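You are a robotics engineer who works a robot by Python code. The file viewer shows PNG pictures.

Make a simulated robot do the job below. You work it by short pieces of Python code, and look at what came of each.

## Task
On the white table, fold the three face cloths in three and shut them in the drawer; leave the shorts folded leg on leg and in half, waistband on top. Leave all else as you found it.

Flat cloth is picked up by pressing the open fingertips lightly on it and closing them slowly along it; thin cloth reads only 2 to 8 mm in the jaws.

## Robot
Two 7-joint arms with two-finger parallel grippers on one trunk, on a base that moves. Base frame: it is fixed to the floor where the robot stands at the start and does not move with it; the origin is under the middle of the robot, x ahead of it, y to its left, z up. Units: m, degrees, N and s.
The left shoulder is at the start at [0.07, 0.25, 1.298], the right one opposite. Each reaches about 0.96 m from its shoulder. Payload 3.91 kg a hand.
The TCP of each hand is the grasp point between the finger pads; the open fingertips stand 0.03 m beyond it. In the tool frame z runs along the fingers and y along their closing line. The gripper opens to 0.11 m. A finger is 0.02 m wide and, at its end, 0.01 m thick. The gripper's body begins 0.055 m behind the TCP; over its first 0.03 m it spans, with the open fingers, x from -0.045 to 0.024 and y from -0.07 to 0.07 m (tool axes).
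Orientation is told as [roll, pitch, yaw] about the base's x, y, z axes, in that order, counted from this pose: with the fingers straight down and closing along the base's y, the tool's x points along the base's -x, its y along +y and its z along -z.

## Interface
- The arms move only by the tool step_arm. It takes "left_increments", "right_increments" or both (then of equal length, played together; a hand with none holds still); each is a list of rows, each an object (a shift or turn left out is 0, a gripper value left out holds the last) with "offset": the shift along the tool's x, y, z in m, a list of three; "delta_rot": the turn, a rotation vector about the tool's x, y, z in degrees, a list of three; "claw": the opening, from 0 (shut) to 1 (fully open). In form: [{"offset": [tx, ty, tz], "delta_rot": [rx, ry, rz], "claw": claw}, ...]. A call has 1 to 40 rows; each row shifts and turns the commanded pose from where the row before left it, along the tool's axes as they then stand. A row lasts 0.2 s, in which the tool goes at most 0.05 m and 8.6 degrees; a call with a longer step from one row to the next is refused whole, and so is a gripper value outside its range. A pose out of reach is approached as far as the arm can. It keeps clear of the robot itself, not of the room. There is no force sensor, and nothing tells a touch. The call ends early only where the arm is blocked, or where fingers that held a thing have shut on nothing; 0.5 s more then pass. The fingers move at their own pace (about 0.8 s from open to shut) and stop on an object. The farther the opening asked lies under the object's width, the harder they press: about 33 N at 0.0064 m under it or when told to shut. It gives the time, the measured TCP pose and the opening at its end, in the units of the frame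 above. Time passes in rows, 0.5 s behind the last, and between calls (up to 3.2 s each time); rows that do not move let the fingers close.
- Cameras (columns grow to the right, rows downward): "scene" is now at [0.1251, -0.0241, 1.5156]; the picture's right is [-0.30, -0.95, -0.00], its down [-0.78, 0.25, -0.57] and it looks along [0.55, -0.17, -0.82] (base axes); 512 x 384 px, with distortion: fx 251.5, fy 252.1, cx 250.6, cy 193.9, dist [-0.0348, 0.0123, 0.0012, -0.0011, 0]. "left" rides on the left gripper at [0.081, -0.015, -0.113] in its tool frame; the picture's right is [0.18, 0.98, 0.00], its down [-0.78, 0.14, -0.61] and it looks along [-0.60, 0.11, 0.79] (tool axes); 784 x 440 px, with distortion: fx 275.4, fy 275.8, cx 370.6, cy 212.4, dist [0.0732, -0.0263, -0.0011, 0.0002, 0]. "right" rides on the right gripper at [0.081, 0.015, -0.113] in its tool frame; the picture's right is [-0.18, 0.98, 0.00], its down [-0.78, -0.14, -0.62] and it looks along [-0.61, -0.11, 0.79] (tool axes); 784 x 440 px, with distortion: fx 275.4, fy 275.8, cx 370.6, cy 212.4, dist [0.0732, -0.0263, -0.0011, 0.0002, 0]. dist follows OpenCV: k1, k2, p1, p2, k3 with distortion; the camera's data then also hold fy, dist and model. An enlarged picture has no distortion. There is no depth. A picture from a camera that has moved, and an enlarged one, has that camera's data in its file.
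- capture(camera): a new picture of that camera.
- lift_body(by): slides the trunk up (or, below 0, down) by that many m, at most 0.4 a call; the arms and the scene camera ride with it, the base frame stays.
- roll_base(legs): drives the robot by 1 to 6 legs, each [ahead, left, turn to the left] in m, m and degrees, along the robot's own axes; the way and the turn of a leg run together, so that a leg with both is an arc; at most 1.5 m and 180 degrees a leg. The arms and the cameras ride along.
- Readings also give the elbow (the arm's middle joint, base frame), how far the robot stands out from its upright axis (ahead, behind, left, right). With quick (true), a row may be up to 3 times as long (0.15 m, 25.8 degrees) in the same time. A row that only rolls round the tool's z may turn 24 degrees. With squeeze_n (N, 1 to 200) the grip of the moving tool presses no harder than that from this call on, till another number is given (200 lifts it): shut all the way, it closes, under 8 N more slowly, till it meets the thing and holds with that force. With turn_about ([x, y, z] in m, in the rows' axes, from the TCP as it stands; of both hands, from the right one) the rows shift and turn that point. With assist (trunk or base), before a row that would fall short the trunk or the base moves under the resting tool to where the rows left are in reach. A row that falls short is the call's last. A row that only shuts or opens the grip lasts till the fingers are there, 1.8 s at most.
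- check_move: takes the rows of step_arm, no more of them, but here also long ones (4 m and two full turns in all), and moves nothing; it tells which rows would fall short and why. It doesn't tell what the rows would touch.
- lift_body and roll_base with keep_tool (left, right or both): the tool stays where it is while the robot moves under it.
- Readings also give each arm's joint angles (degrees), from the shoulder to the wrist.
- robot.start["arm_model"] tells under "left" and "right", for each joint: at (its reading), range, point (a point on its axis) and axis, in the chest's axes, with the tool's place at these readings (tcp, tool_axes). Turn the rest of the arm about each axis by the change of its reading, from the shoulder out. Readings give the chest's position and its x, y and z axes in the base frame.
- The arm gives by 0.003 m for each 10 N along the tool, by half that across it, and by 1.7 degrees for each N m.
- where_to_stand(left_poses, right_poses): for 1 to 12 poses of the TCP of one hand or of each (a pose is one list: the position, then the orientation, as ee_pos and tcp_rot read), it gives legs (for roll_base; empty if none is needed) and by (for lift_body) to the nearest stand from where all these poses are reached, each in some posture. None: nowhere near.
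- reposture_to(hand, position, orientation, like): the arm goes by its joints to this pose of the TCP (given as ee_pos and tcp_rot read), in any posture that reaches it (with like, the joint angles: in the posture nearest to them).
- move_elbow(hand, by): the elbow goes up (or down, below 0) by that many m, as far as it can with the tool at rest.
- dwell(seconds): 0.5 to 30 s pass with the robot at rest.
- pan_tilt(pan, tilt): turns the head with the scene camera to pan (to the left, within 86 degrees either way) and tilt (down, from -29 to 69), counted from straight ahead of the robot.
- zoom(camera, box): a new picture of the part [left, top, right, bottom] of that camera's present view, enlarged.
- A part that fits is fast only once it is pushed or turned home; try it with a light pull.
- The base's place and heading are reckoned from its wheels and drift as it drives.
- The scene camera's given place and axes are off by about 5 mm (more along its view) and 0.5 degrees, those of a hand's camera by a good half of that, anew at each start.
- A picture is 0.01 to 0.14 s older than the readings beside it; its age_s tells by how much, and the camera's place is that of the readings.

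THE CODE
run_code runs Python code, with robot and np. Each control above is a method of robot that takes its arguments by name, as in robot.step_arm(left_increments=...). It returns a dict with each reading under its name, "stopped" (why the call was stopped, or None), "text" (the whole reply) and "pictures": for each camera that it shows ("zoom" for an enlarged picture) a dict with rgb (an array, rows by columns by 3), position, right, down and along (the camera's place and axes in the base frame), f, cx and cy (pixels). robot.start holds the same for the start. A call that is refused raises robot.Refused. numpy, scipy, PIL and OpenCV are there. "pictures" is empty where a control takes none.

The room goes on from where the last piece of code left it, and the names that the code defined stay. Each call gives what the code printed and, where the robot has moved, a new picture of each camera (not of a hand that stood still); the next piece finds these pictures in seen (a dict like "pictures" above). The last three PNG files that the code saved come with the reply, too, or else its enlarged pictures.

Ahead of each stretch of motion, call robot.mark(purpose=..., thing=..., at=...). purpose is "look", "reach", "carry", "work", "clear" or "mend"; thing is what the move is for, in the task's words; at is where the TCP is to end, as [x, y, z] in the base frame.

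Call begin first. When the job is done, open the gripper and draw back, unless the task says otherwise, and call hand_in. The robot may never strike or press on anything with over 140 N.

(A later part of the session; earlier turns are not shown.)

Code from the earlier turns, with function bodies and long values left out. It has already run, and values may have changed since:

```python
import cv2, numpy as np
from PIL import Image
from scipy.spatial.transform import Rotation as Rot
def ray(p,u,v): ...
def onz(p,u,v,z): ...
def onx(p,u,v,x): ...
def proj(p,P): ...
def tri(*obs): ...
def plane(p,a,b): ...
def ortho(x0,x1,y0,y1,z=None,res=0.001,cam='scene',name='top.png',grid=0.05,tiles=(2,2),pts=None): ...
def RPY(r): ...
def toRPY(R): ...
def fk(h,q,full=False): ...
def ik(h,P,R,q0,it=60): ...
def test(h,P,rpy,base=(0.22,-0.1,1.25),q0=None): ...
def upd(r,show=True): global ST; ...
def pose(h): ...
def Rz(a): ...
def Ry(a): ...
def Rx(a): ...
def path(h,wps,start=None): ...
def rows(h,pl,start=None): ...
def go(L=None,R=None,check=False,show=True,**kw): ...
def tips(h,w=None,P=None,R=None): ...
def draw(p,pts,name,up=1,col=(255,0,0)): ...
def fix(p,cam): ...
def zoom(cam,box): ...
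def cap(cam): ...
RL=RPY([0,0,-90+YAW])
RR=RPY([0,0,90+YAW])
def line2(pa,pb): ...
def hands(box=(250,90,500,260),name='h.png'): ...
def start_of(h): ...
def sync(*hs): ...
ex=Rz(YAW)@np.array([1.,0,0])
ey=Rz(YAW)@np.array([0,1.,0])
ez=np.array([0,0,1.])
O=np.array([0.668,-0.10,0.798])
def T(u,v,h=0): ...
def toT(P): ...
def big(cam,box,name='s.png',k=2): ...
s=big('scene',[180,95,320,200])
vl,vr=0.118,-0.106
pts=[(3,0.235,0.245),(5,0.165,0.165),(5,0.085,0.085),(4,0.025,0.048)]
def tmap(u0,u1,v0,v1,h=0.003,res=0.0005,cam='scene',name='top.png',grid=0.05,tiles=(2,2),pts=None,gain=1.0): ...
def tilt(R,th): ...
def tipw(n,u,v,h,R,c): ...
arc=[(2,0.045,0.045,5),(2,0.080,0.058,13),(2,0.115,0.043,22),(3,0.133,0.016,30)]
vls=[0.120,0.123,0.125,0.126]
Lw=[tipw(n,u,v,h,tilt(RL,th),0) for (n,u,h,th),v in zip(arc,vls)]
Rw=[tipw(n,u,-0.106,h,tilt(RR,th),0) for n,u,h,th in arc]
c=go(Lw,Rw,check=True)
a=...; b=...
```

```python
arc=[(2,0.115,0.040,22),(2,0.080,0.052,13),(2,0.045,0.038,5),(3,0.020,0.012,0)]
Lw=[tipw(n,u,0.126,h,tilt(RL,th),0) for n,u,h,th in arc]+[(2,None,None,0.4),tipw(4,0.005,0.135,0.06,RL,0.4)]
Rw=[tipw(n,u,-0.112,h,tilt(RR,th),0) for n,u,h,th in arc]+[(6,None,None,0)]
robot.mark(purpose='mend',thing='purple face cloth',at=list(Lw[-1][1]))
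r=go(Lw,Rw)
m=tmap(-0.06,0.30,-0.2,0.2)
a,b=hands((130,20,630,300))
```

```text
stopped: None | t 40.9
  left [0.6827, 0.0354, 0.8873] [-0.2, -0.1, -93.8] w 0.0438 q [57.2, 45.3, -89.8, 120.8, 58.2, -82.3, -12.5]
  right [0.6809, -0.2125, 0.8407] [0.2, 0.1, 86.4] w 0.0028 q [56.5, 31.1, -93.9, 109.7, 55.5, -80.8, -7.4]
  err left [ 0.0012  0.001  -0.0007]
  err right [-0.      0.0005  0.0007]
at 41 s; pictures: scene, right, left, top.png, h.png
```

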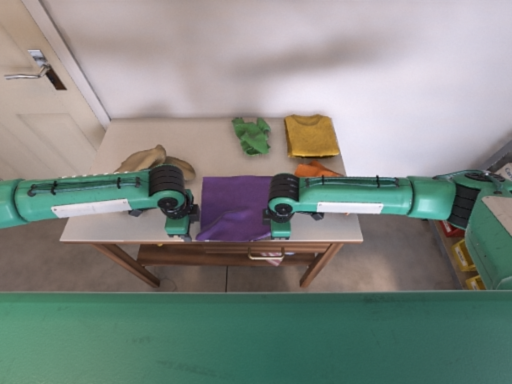

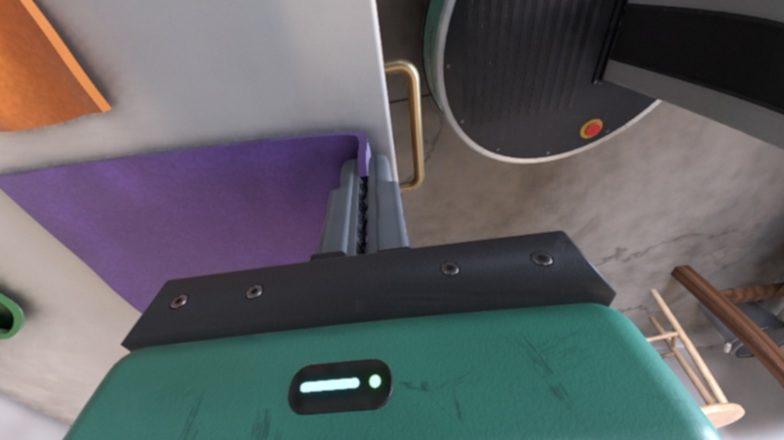

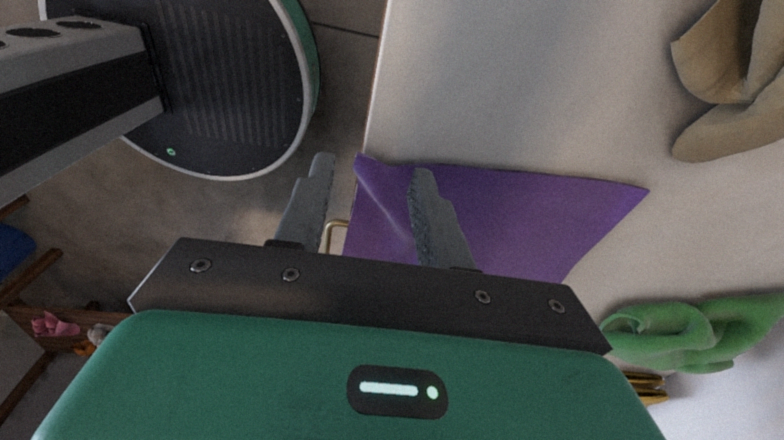

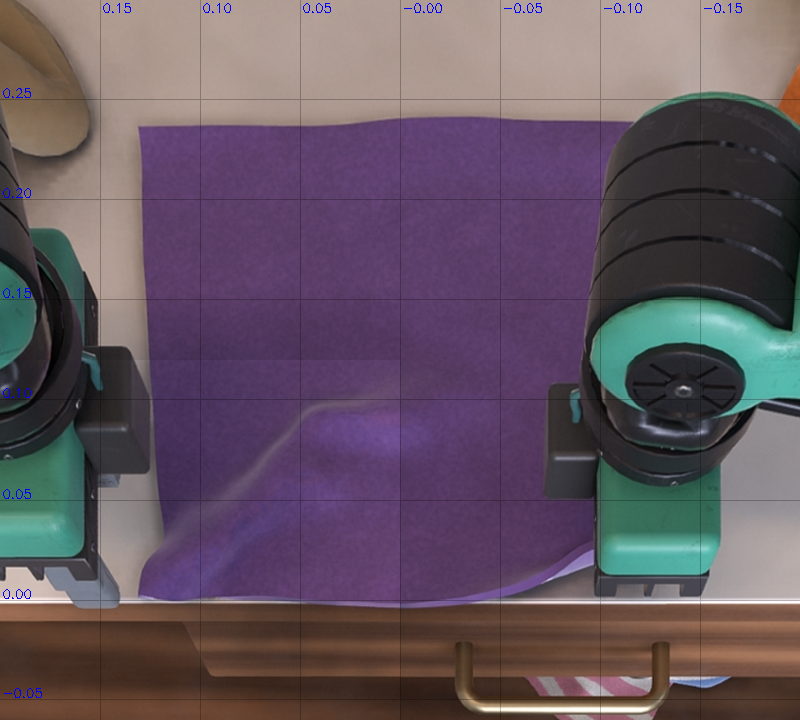

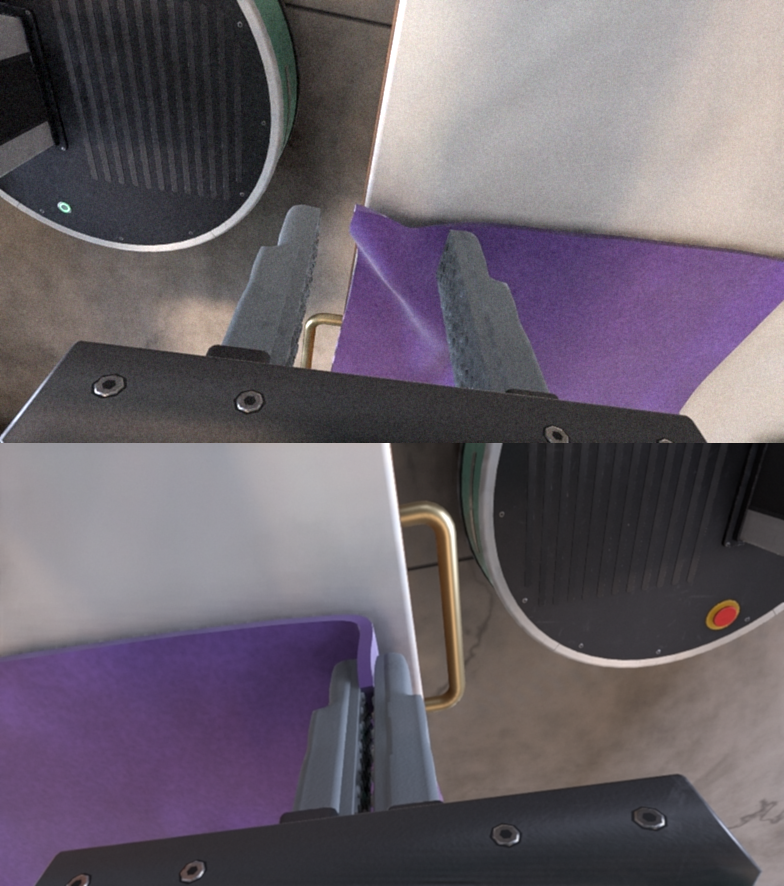

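```python
def fing(n,P,R,w,side,claw=None):
    # waypoint that puts the inner tip edge of one finger (side=+1: tool +y finger) at P, for opening w
    return (n,np.array(P)-R@np.array([0,side*w/2,0.03]),R,w/0.11 if claw is None else claw)
Rt=tilt(RL,-15); print(Rt[:,1],Rt[:,2])
sd=1 if Rt[:,1]@ex>0 else -1
Lw=[fing(3,T(0.024,0.113,0.018),Rt,0.042,sd),fing(3,T(0.024,0.113,0.0005),Rt,0.042,sd),fing(7,T(0.002,0.113,0.0005),Rt,0.004,sd,0),(1,None,None,0)]
robot.mark(purpose='mend',thing='purple face cloth',at=list(Lw[-2][1]))
r=go(Lw,None)
a,b=hands()
```

```text
[ 0.964  -0.0607  0.2588] [ 0.2583 -0.0163 -0.9659]
stopped: None | t 44.9
  left [0.6685, 0.0136, 0.8277] [15.0, -0.1, -94.0] w 0.0043 q [49.1, 42.0, -95.4, 121.1, 30.9, -78.3, -2.6]
  right [0.6808, -0.2126, 0.8407] [0.2, 0.1, 86.4] w 0.0028 q [56.5, 31.1, -93.9, 109.7, 55.5, -80.8, -7.4]
  err left [0.0011 0.0003 0.0007]
at 45 s; pictures: scene, left, h.png
```

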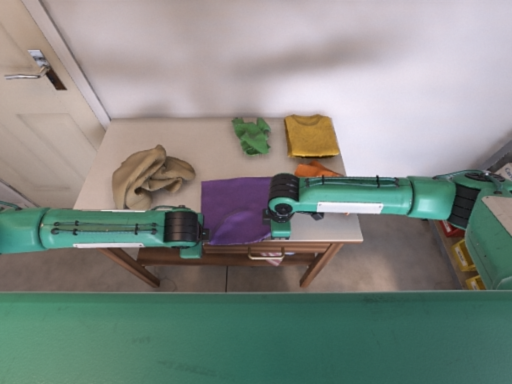

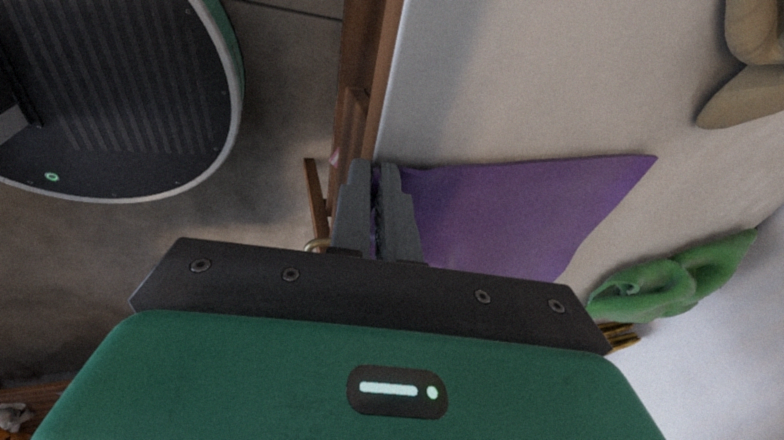

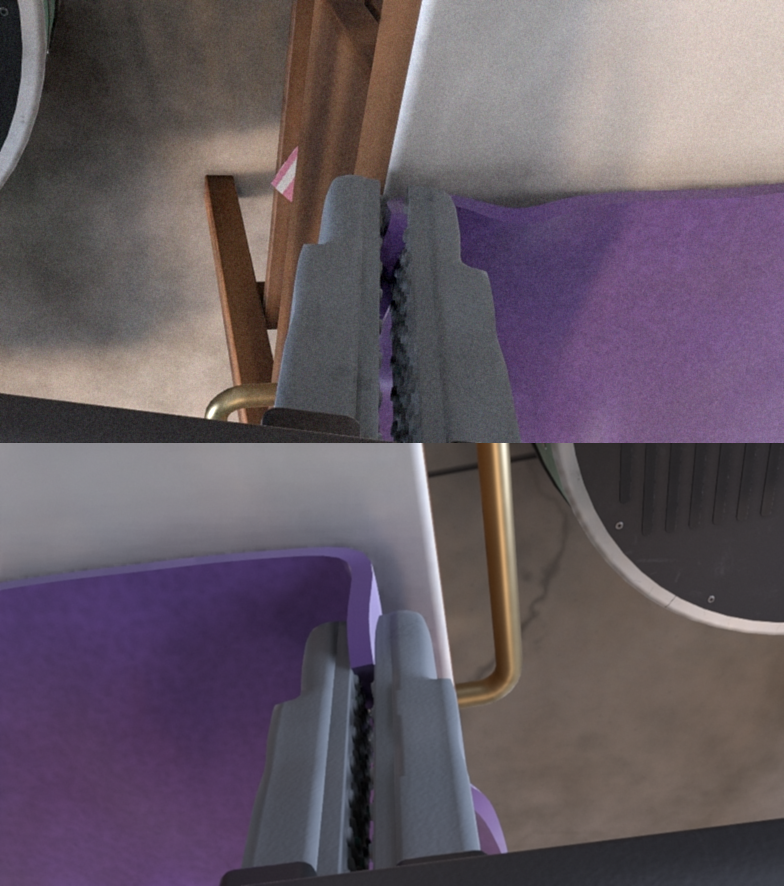

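```python
robot.mark(purpose='work',thing='purple face cloth',at=list(T(0.08,0.116,0.13)))
Lw=[tipw(2,0.012,0.114,0.04,tilt(RL,-6),0),tipw(4,0.075,0.116,0.105,tilt(RL,10),0)]
Rw=[tipw(2,0.025,-0.116,0.045,tilt(RR,2),0),tipw(4,0.075,-0.121,0.105,tilt(RR,10),0)]
r=go(Lw,Rw)
s=big('scene',[180,140,320,245])
a,b=hands((130,20,630,300))
```

```text
stopped: None | t 47.0
  left [0.7566, 0.0113, 0.9322] [-10.3, -0.3, -93.7] w 0.0041 q [64.0, 38.3, -84.1, 106.3, 77.0, -89.4, -22.8]
  right [0.7415, -0.2264, 0.9324] [9.9, 0.0, 86.2] w 0.0028 q [64.9, 30.8, -85.3, 103.7, 76.3, -89.8, -17.5]
  err left [ 0.0013  0.0006 -0.0003]
  err right [ 0.001  -0.0006 -0.0001]
at 47 s; pictures: scene, right, left, s.png, h.png
```

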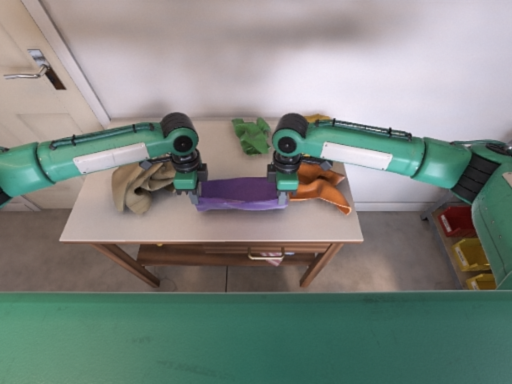

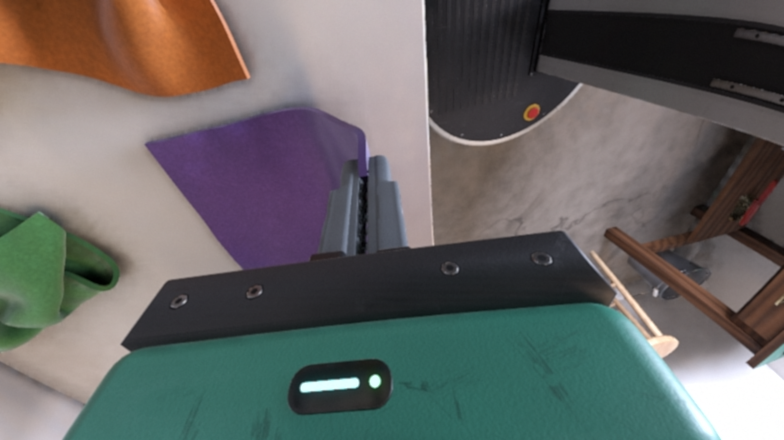

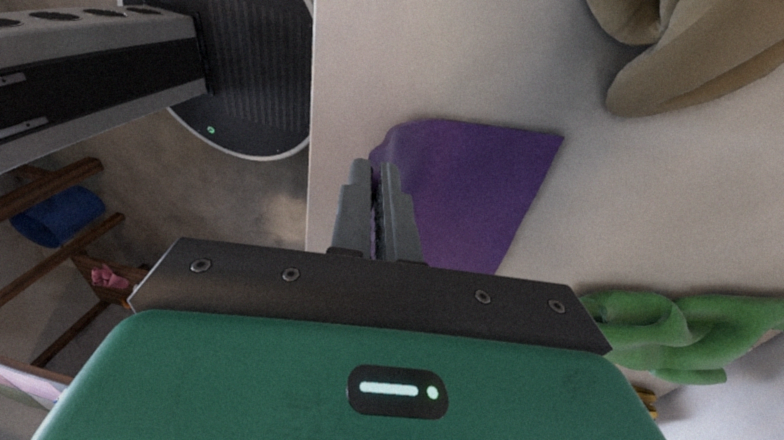

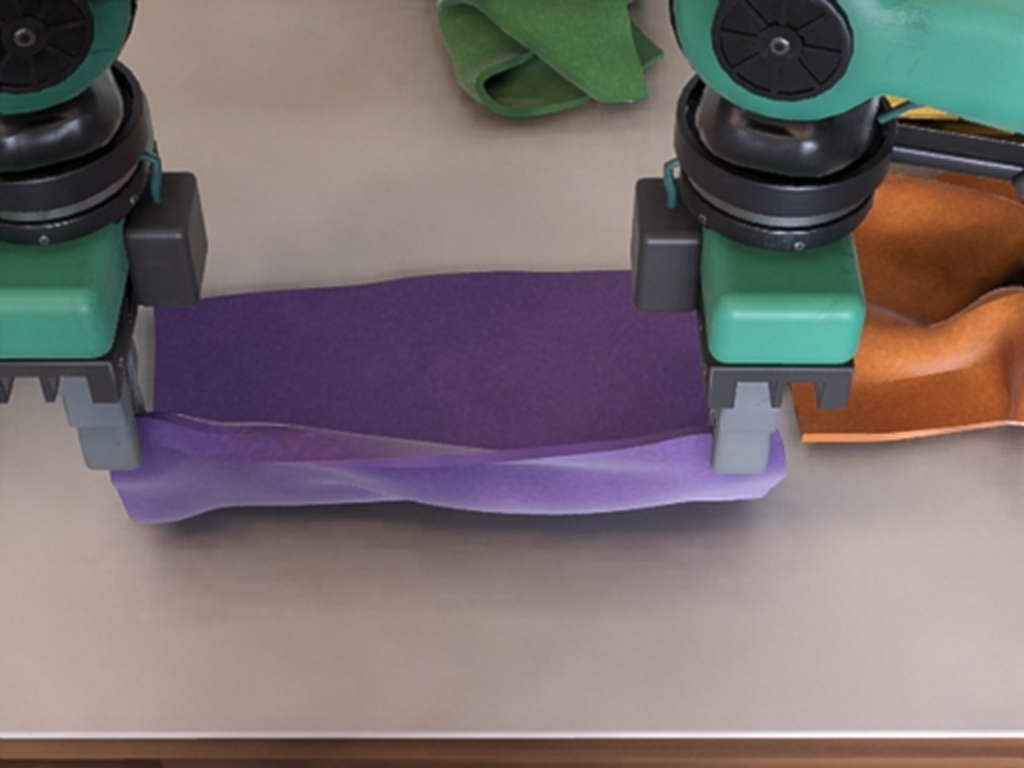

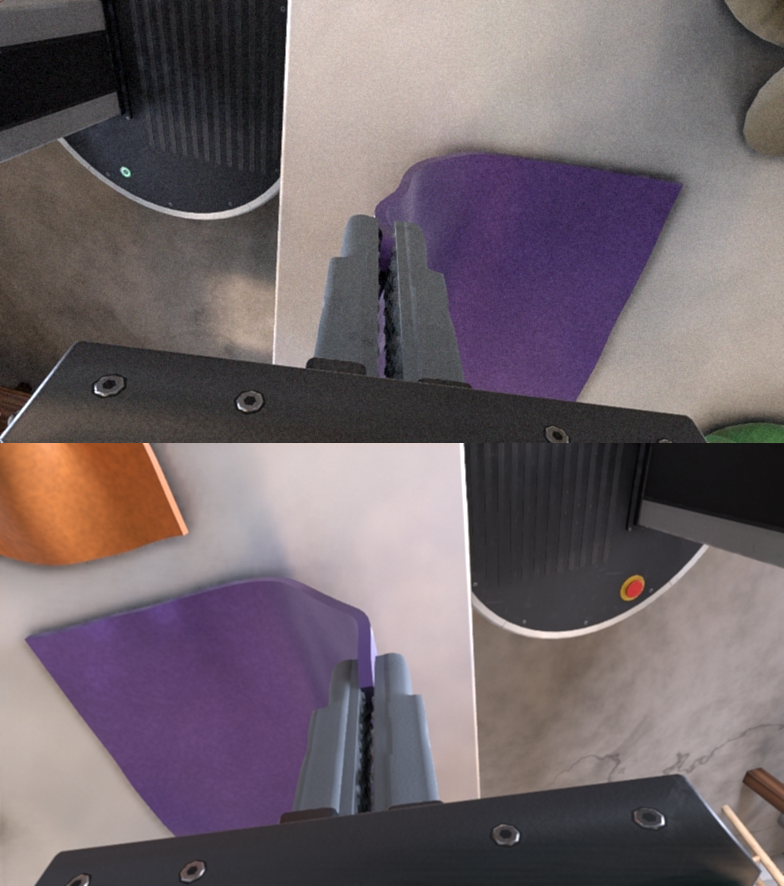

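```python
print('far L',toT(onz(a,682,184,0.801)),'far R',toT(onz(b,27,637-443,0.801)))
Lw=[tipw(2,0.098,0.118,0.065,tilt(RL,20),0),tipw(4,0.113,0.120,0.016,tilt(RL,30),0)]
Rw=[tipw(2,0.108,-0.121,0.065,tilt(RR,20),0),tipw(4,0.128,-0.121,0.016,tilt(RR,30),0)]
robot.mark(purpose='work',thing='purple face cloth',at=list(Lw[-1][1]))
r=go(Lw,Rw)
m=tmap(-0.03,0.30,-0.2,0.2)
a,b=hands((130,20,630,300))
```

```text
far L [0.2132 0.1341 0.003 ] far R [ 0.2379 -0.1381  0.003 ]
stopped: None | t 48.6
  left [0.8043, 0.0117, 0.8391] [-30.1, -0.4, -93.6] w 0.0041 q [60.0, 26.5, -85.8, 74.1, 89.0, -93.7, -42.6]
  right [0.8041, -0.2306, 0.8397] [30.2, -0.2, 86.1] w 0.0028 q [60.8, 18.4, -85.7, 67.4, 89.1, -94.1, -40.9]
  err left [ 0.001  -0.     -0.0009]
  err right [ 0.001  -0.0009 -0.0003]
at 49 s; pictures: scene, right, left, top.png, h.png
```

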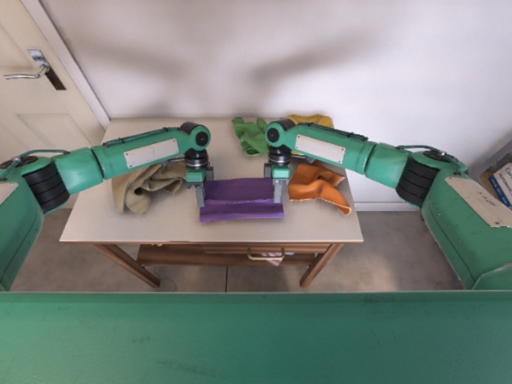

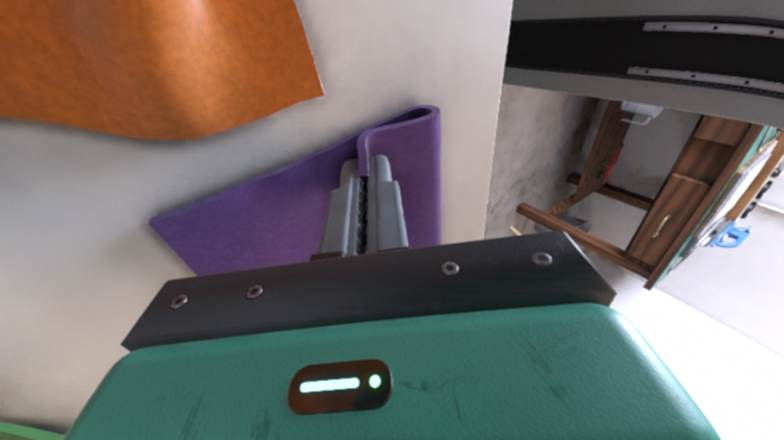

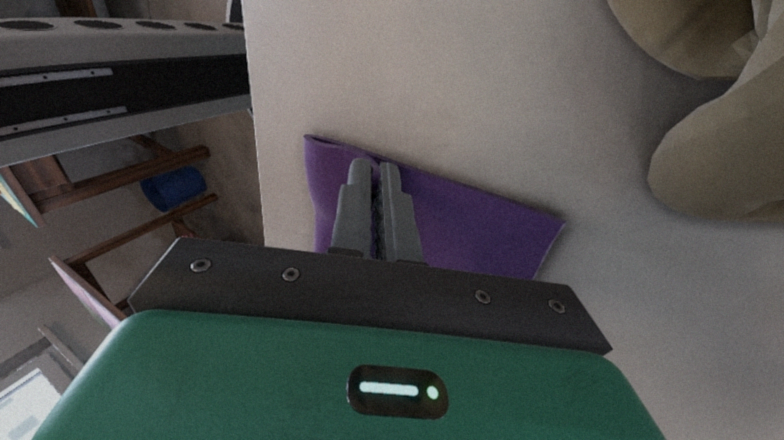

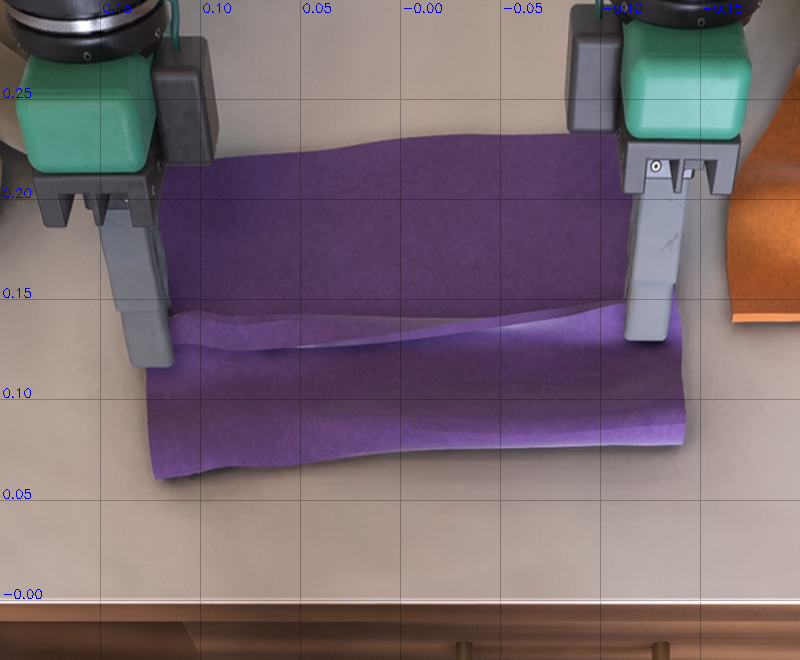

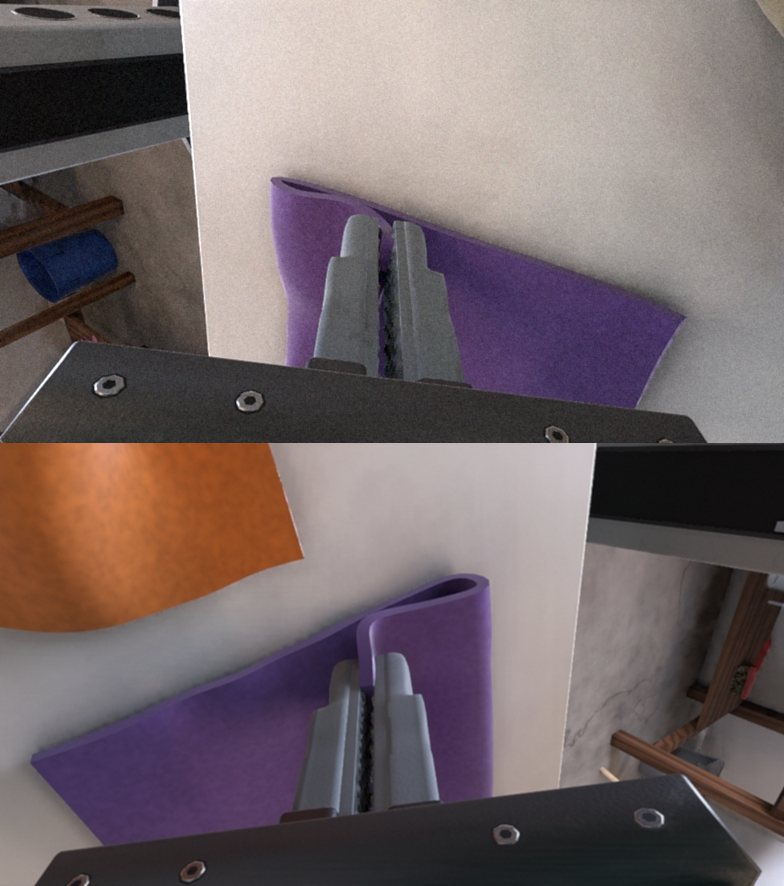

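```python
robot.mark(purpose='reach',thing='purple face cloth',at=list(T(0.21,0.12,0.07)))
RL2=Rz(4)@RL;RR2=Rz(4)@RR
Lw=[tipw(2,0.113,0.120,0.020,tilt(RL,30),0.2),tipw(3,0.140,0.121,0.050,tilt(RL,18),0.25),tipw(4,0.208,0.121,0.045,RL2,0.34)]
Rw=[tipw(2,0.128,-0.121,0.020,tilt(RR,30),0.2),tipw(3,0.155,-0.122,0.050,tilt(RR,18),0.25),tipw(4,0.229,-0.125,0.045,RR2,0.34)]
r=go(Lw,Rw)
m=tmap(-0.03,0.30,-0.2,0.2)
a,b=hands((130,20,630,300))
```

```text
stopped: None | t 51.6
  left [0.8839, 0.008, 0.8719] [-0.1, -0.4, -89.8] w 0.0381 q [64.3, 30.6, -86.2, 83.9, 68.9, -78.1, -31.6]
  right [0.8886, -0.239, 0.8732] [0.1, 0.2, 90.3] w 0.0378 q [66.2, 22.2, -87.6, 76.6, 69.6, -78.6, -37.9]
  err left [ 0.0007  0.0003 -0.0011]
  err right [-0.0001  0.0001  0.0002]
at 52 s; pictures: scene, right, left, top.png, h.png
```

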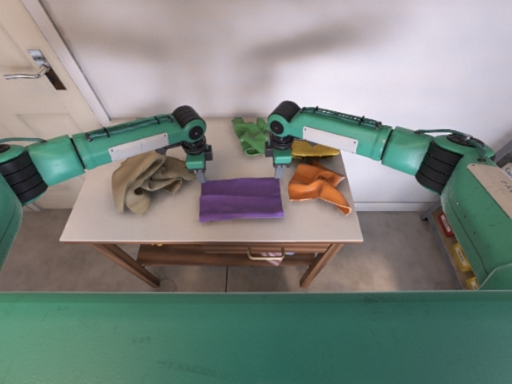

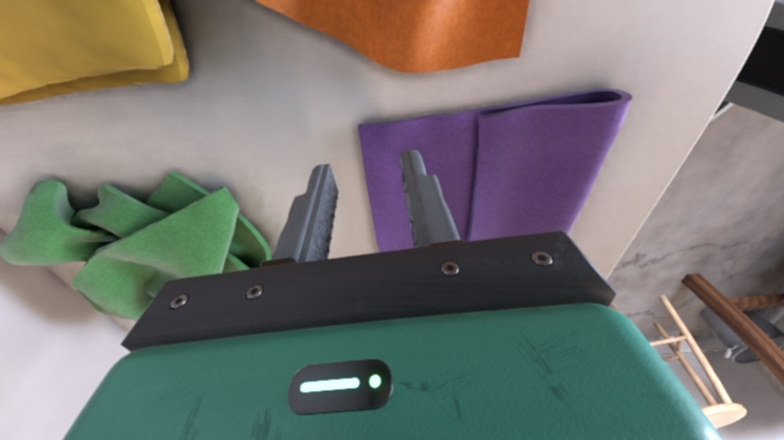

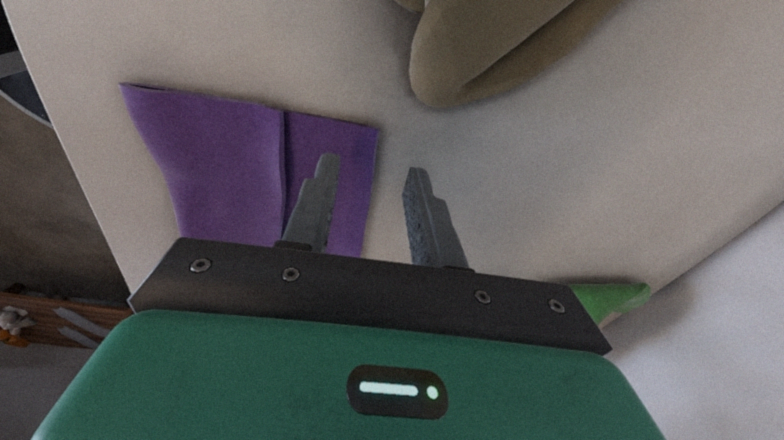

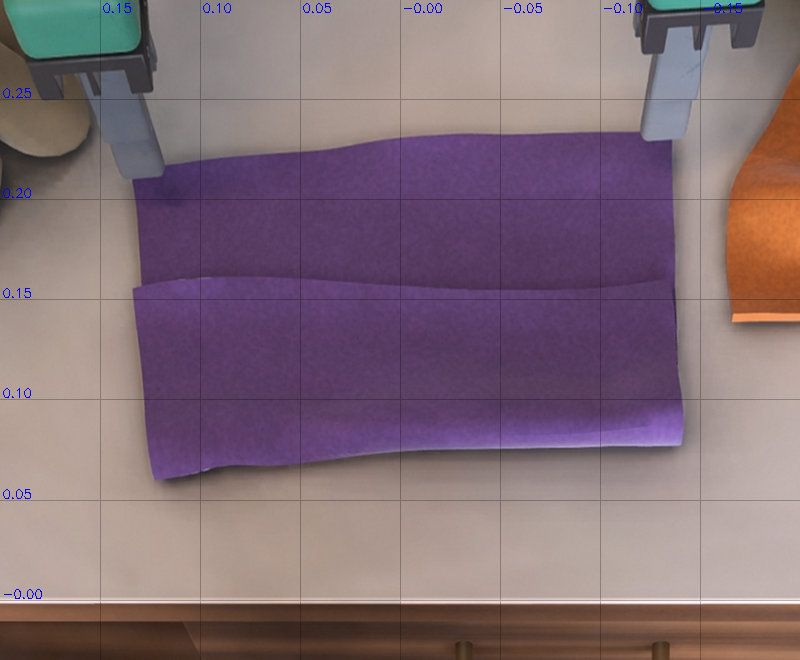

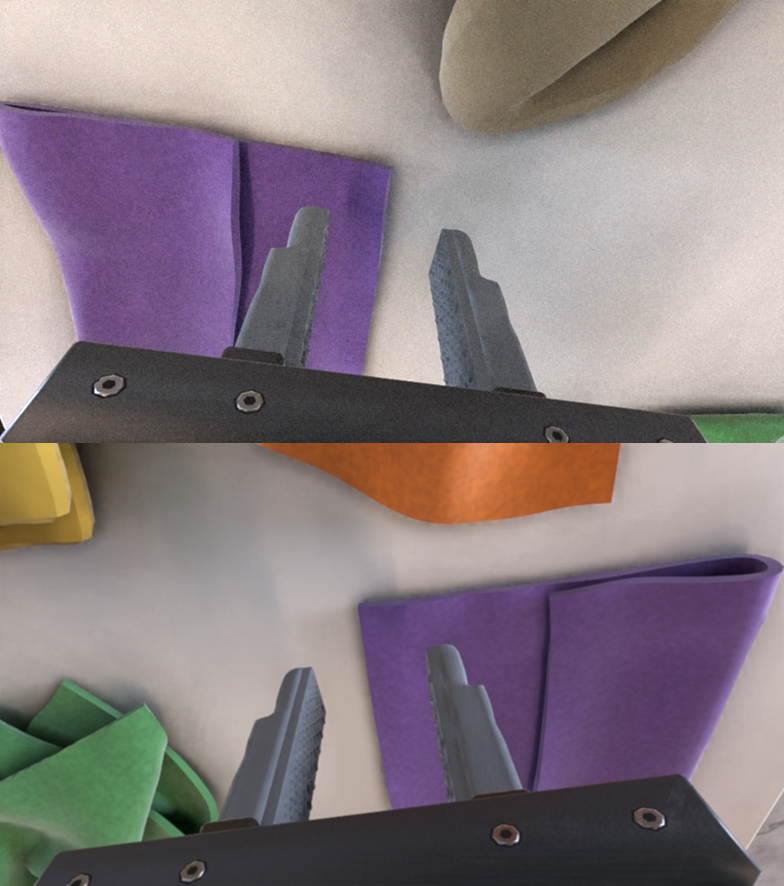

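```python
def farside(R): return 1 if R[:,1]@ex>0 else -1
Ra,Rb=tilt(RL2,10),tilt(RR2,10)
Lw=[fing(4,T(0.180,0.095,0.020),Ra,0.07,farside(Ra)),fing(2,T(0.172,0.095,0.0056),Ra,0.07,farside(Ra)),fing(4,T(0.136,0.097,0.0056),Ra,0.07,farside(Ra)),fing(2,T(0.150,0.10,0.028),Ra,0.07,farside(Ra)),tipw(4,0.208,0.121,0.035,RL2,0.34)]
Rw=[fing(4,T(0.180,-0.10,0.020),Rb,0.07,farside(Rb)),fing(2,T(0.172,-0.10,0.0050),Rb,0.07,farside(Rb)),fing(4,T(0.146,-0.099,0.0050),Rb,0.07,farside(Rb)),fing(2,T(0.160,-0.105,0.028),Rb,0.07,farside(Rb)),tipw(4,0.229,-0.125,0.035,RR2,0.34)]
robot.mark(purpose='work',thing='purple face cloth',at=list(Lw[2][1]))
r=go(Lw,Rw)
m=tmap(-0.03,0.30,-0.2,0.2)
a,b=hands((100,20,660,300))
```

```text
stopped: None | t 55.4
  left [0.8837, 0.0074, 0.8621] [-0.3, -0.3, -89.7] w 0.0375 q [63.3, 30.1, -85.9, 82.7, 68.2, -77.7, -32.0]
  right [0.8887, -0.2397, 0.864] [0.2, 0.3, 90.5] w 0.0371 q [65.7, 21.8, -88.1, 75.4, 69.5, -77.8, -38.6]
  err left [ 0.0005 -0.0003 -0.0009]
  err right [ 0.     -0.0006  0.001 ]
at 55 s; pictures: scene, right, left, top.png, h.png
```

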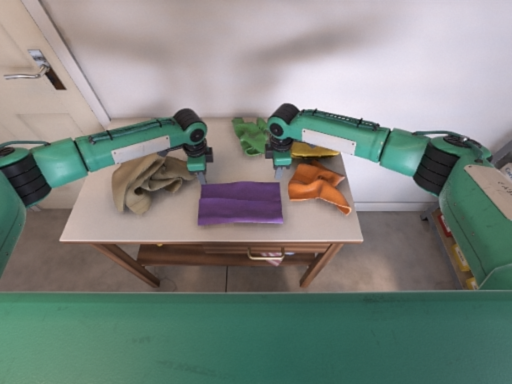

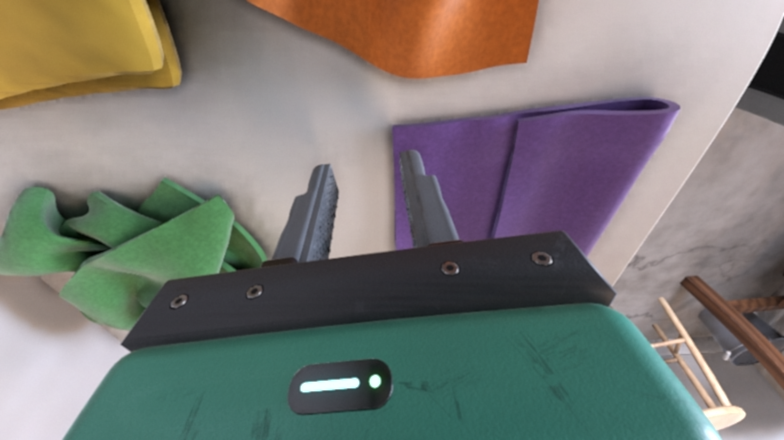

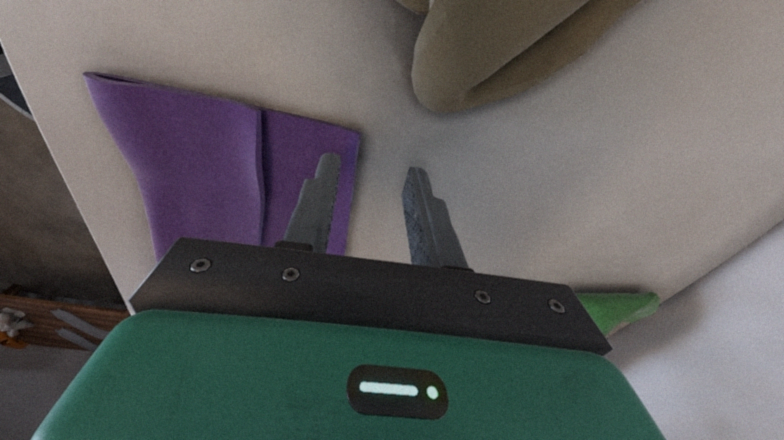

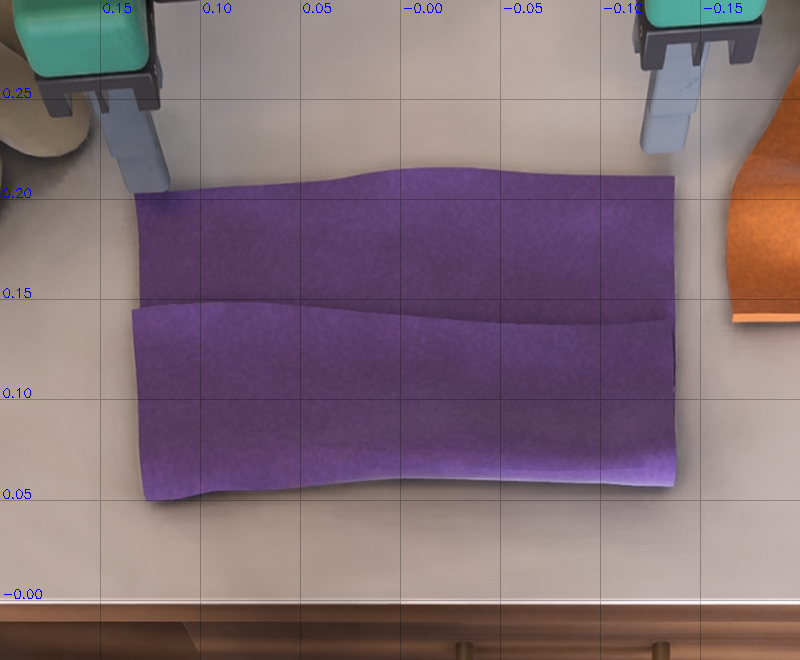

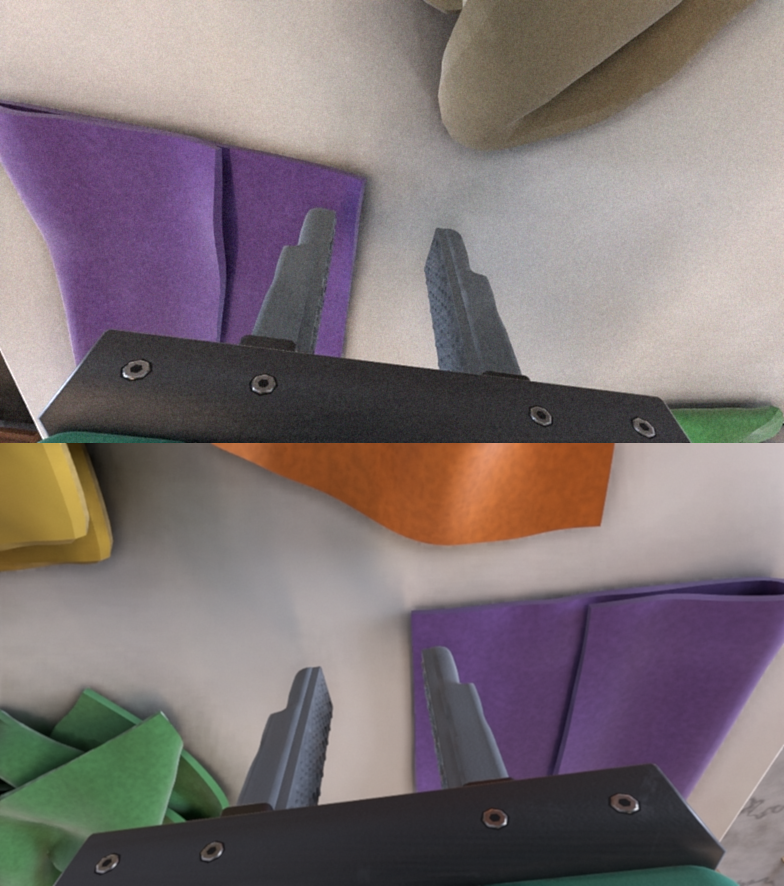

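```python
Ra=tilt(Rz(1)@RL,4);sd=farside(Ra)
Lw=[fing(3,T(0.126,0.120,0.024),Ra,0.032,-sd),fing(3,T(0.123,0.120,0.0055),Ra,0.032,-sd)]
robot.mark(purpose='mend',thing='purple face cloth',at=list(Lw[-1][1]))
r=go(Lw,None)
print(toT(tips('left')))
a=big('left',[250,90,500,260],k=1)
```

```text
stopped: None | t 57.1
  left [0.8172, 0.0115, 0.8321] [-4.3, -0.3, -92.8] w 0.0315 q [59.5, 33.2, -88.2, 90.3, 67.7, -77.4, -30.1]
  right [0.8887, -0.2395, 0.8636] [0.2, 0.3, 90.5] w 0.0371 q [65.6, 21.7, -88.2, 75.3, 69.5, -77.7, -38.6]
  err left [ 0.0009  0.0003 -0.0002]
[[0.1241 0.1102 0.0054]
 [0.1238 0.1302 0.0053]
 [0.1138 0.1301 0.0061]
 [0.1141 0.1101 0.0062]
 [0.1555 0.1107 0.0031]
 [0.1552 0.1307 0.003 ]
 [0.1652 0.1308 0.0022]
 [0.1655 0.1108 0.0023]]
at 57 s; pictures: scene, left, s.png
```

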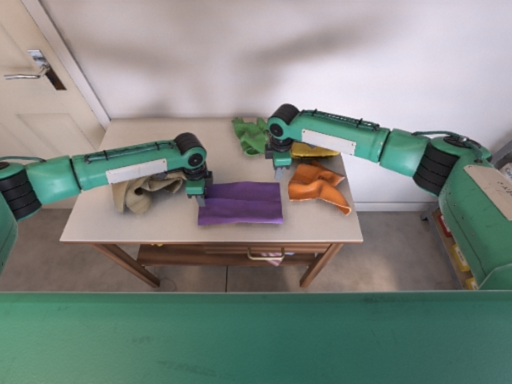

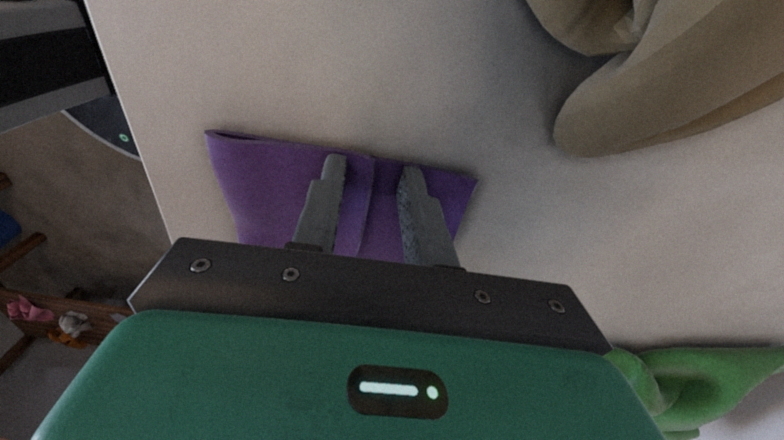

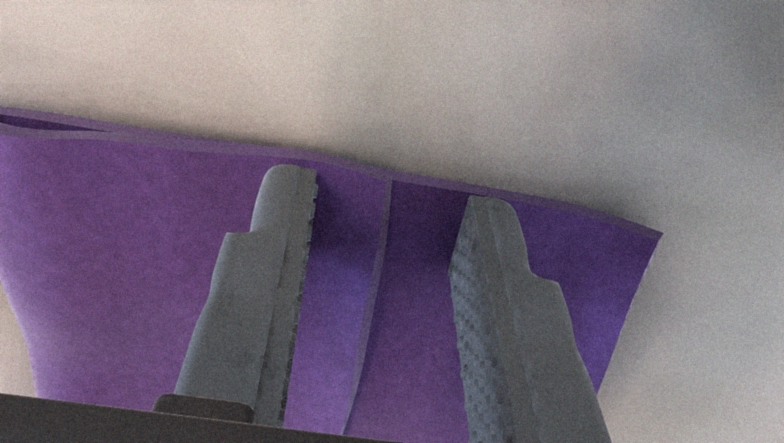

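```python
Rb=Rz(1)@RL
Lw=[fing(1,T(0.123,0.120,0.0048),Rb,0.032,-sd),fing(6,T(0.123,0.120,0.0048),Rb,0.004,-sd,0),(1,None,None,0)]
r=go(Lw,None)
a=big('left',[250,90,500,260],k=1)
```

```text
stopped: None | t 63.5
  left [0.8021, 0.0125, 0.8349] [-0.2, -0.4, -92.9] w 0.0041 q [58.7, 35.3, -88.8, 95.9, 62.5, -75.9, -25.7]
  right [0.8887, -0.2395, 0.8636] [0.2, 0.3, 90.5] w 0.0371 q [65.6, 21.7, -88.2, 75.2, 69.5, -77.7, -38.7]
  err left [0.0018 0.0006 0.0021]
at 64 s; pictures: scene, left, s.png
```

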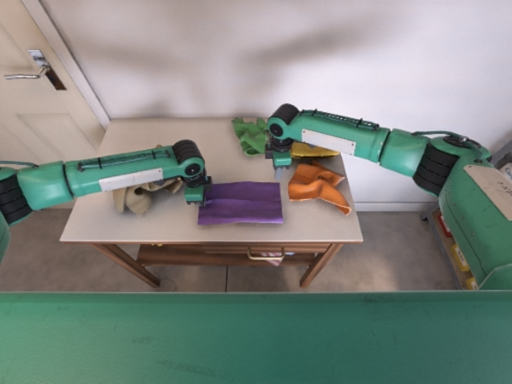

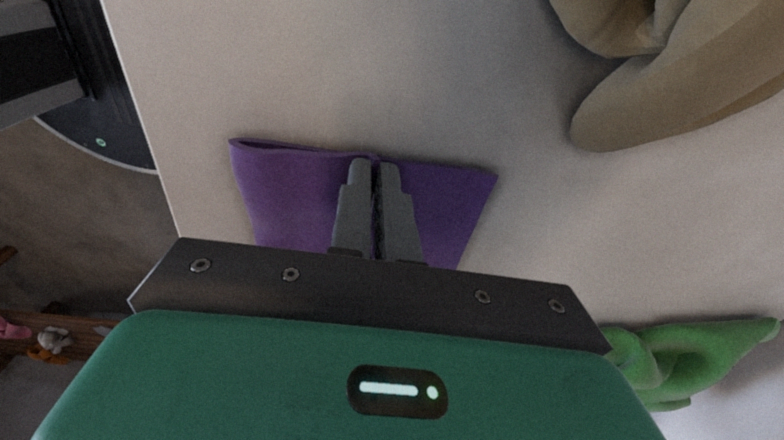

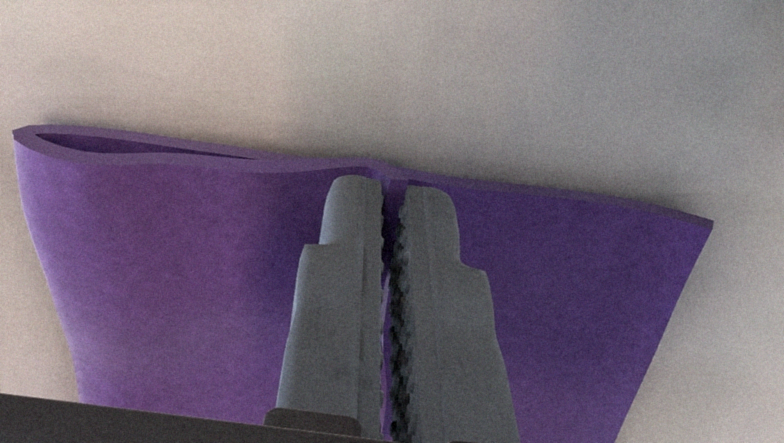

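```python
Lw=[tipw(2,0.119,0.120,0.025,Rb,0),tipw(3,0.085,0.120,0.058,Rb,0)]
r=go(Lw,None)
a=big('left',[170,40,570,270],k=1)
```

```text
stopped: None | t 65.7
  left [0.7621, 0.0143, 0.8852] [-0.4, -0.4, -92.9] w 0.0034 q [60.3, 39.3, -87.4, 107.6, 63.4, -81.4, -19.5]
  right [0.8888, -0.2393, 0.8635] [0.2, 0.3, 90.5] w 0.0371 q [65.6, 21.7, -88.2, 75.3, 69.5, -77.7, -38.6]
  err left [ 0.0017 -0.0001 -0.0008]
at 66 s; pictures: scene, left, s.png
```

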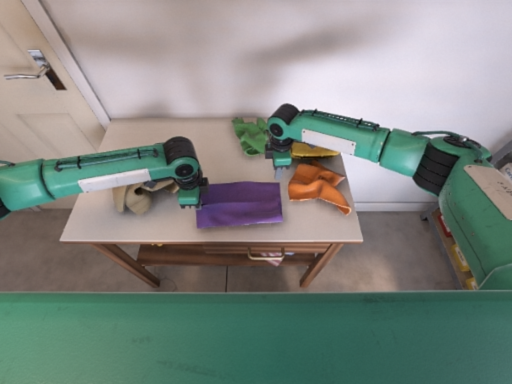

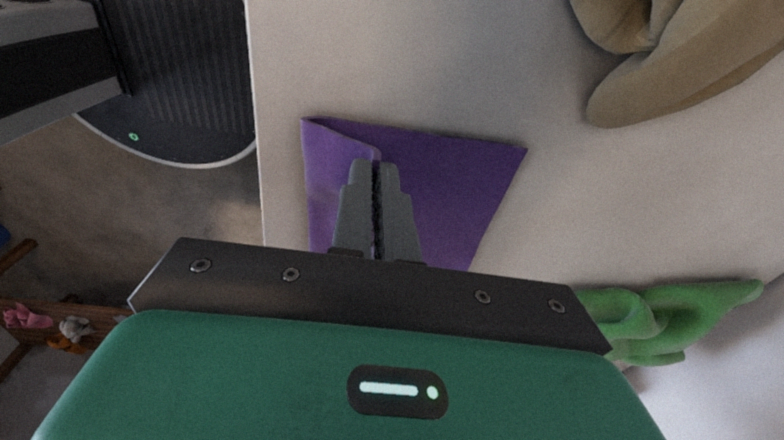

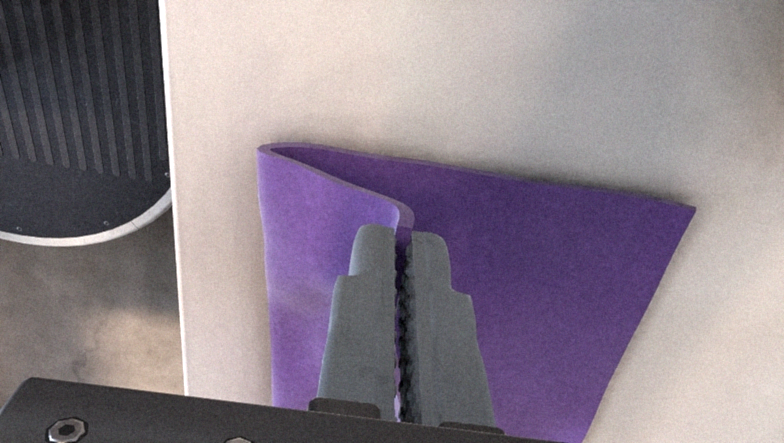

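```python
Lw=[tipw(2,0.072,0.120,0.040,Rb,0),tipw(4,0.102,0.120,0.013,tilt(Rb,20),0)]
r=go(Lw,None)
m=tmap(-0.03,0.30,-0.2,0.2)
a=big('left',[150,40,570,270],k=1)
```

```text
stopped: None | t 67.3
  left [0.7891, 0.0124, 0.8383] [-20.5, 0.1, -92.9] w 0.0034 q [59.7, 31.0, -87.2, 85.2, 81.7, -86.7, -35.1]
  right [0.8891, -0.2397, 0.8634] [0.2, 0.3, 90.5] w 0.0371 q [65.7, 21.8, -88.1, 75.4, 69.5, -77.8, -38.5]
  err left [ 0.0015 -0.0003 -0.0009]
at 67 s; pictures: scene, left, top.png, s.png
```

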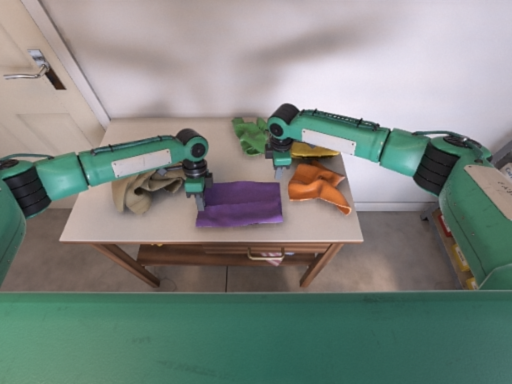

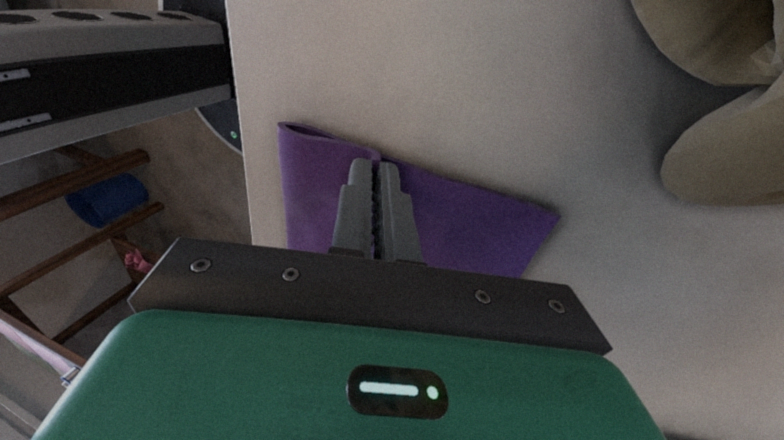

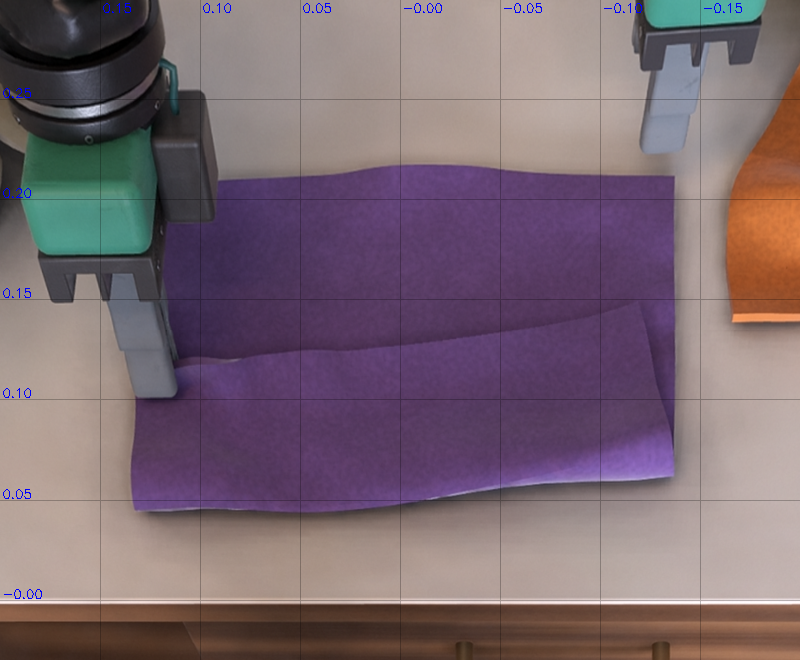

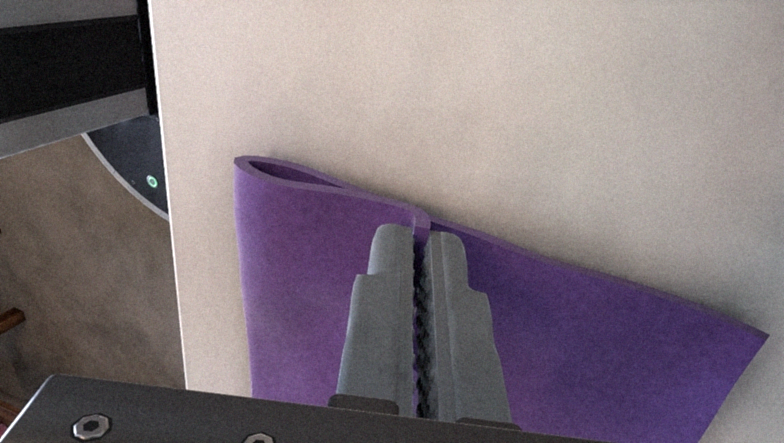

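```python
s=big('scene',[188,165,292,243])
b=big('right',[330,40,750,270],name='b.png',k=1)
```

```text
at 67 s; pictures: s.png, b.png
```

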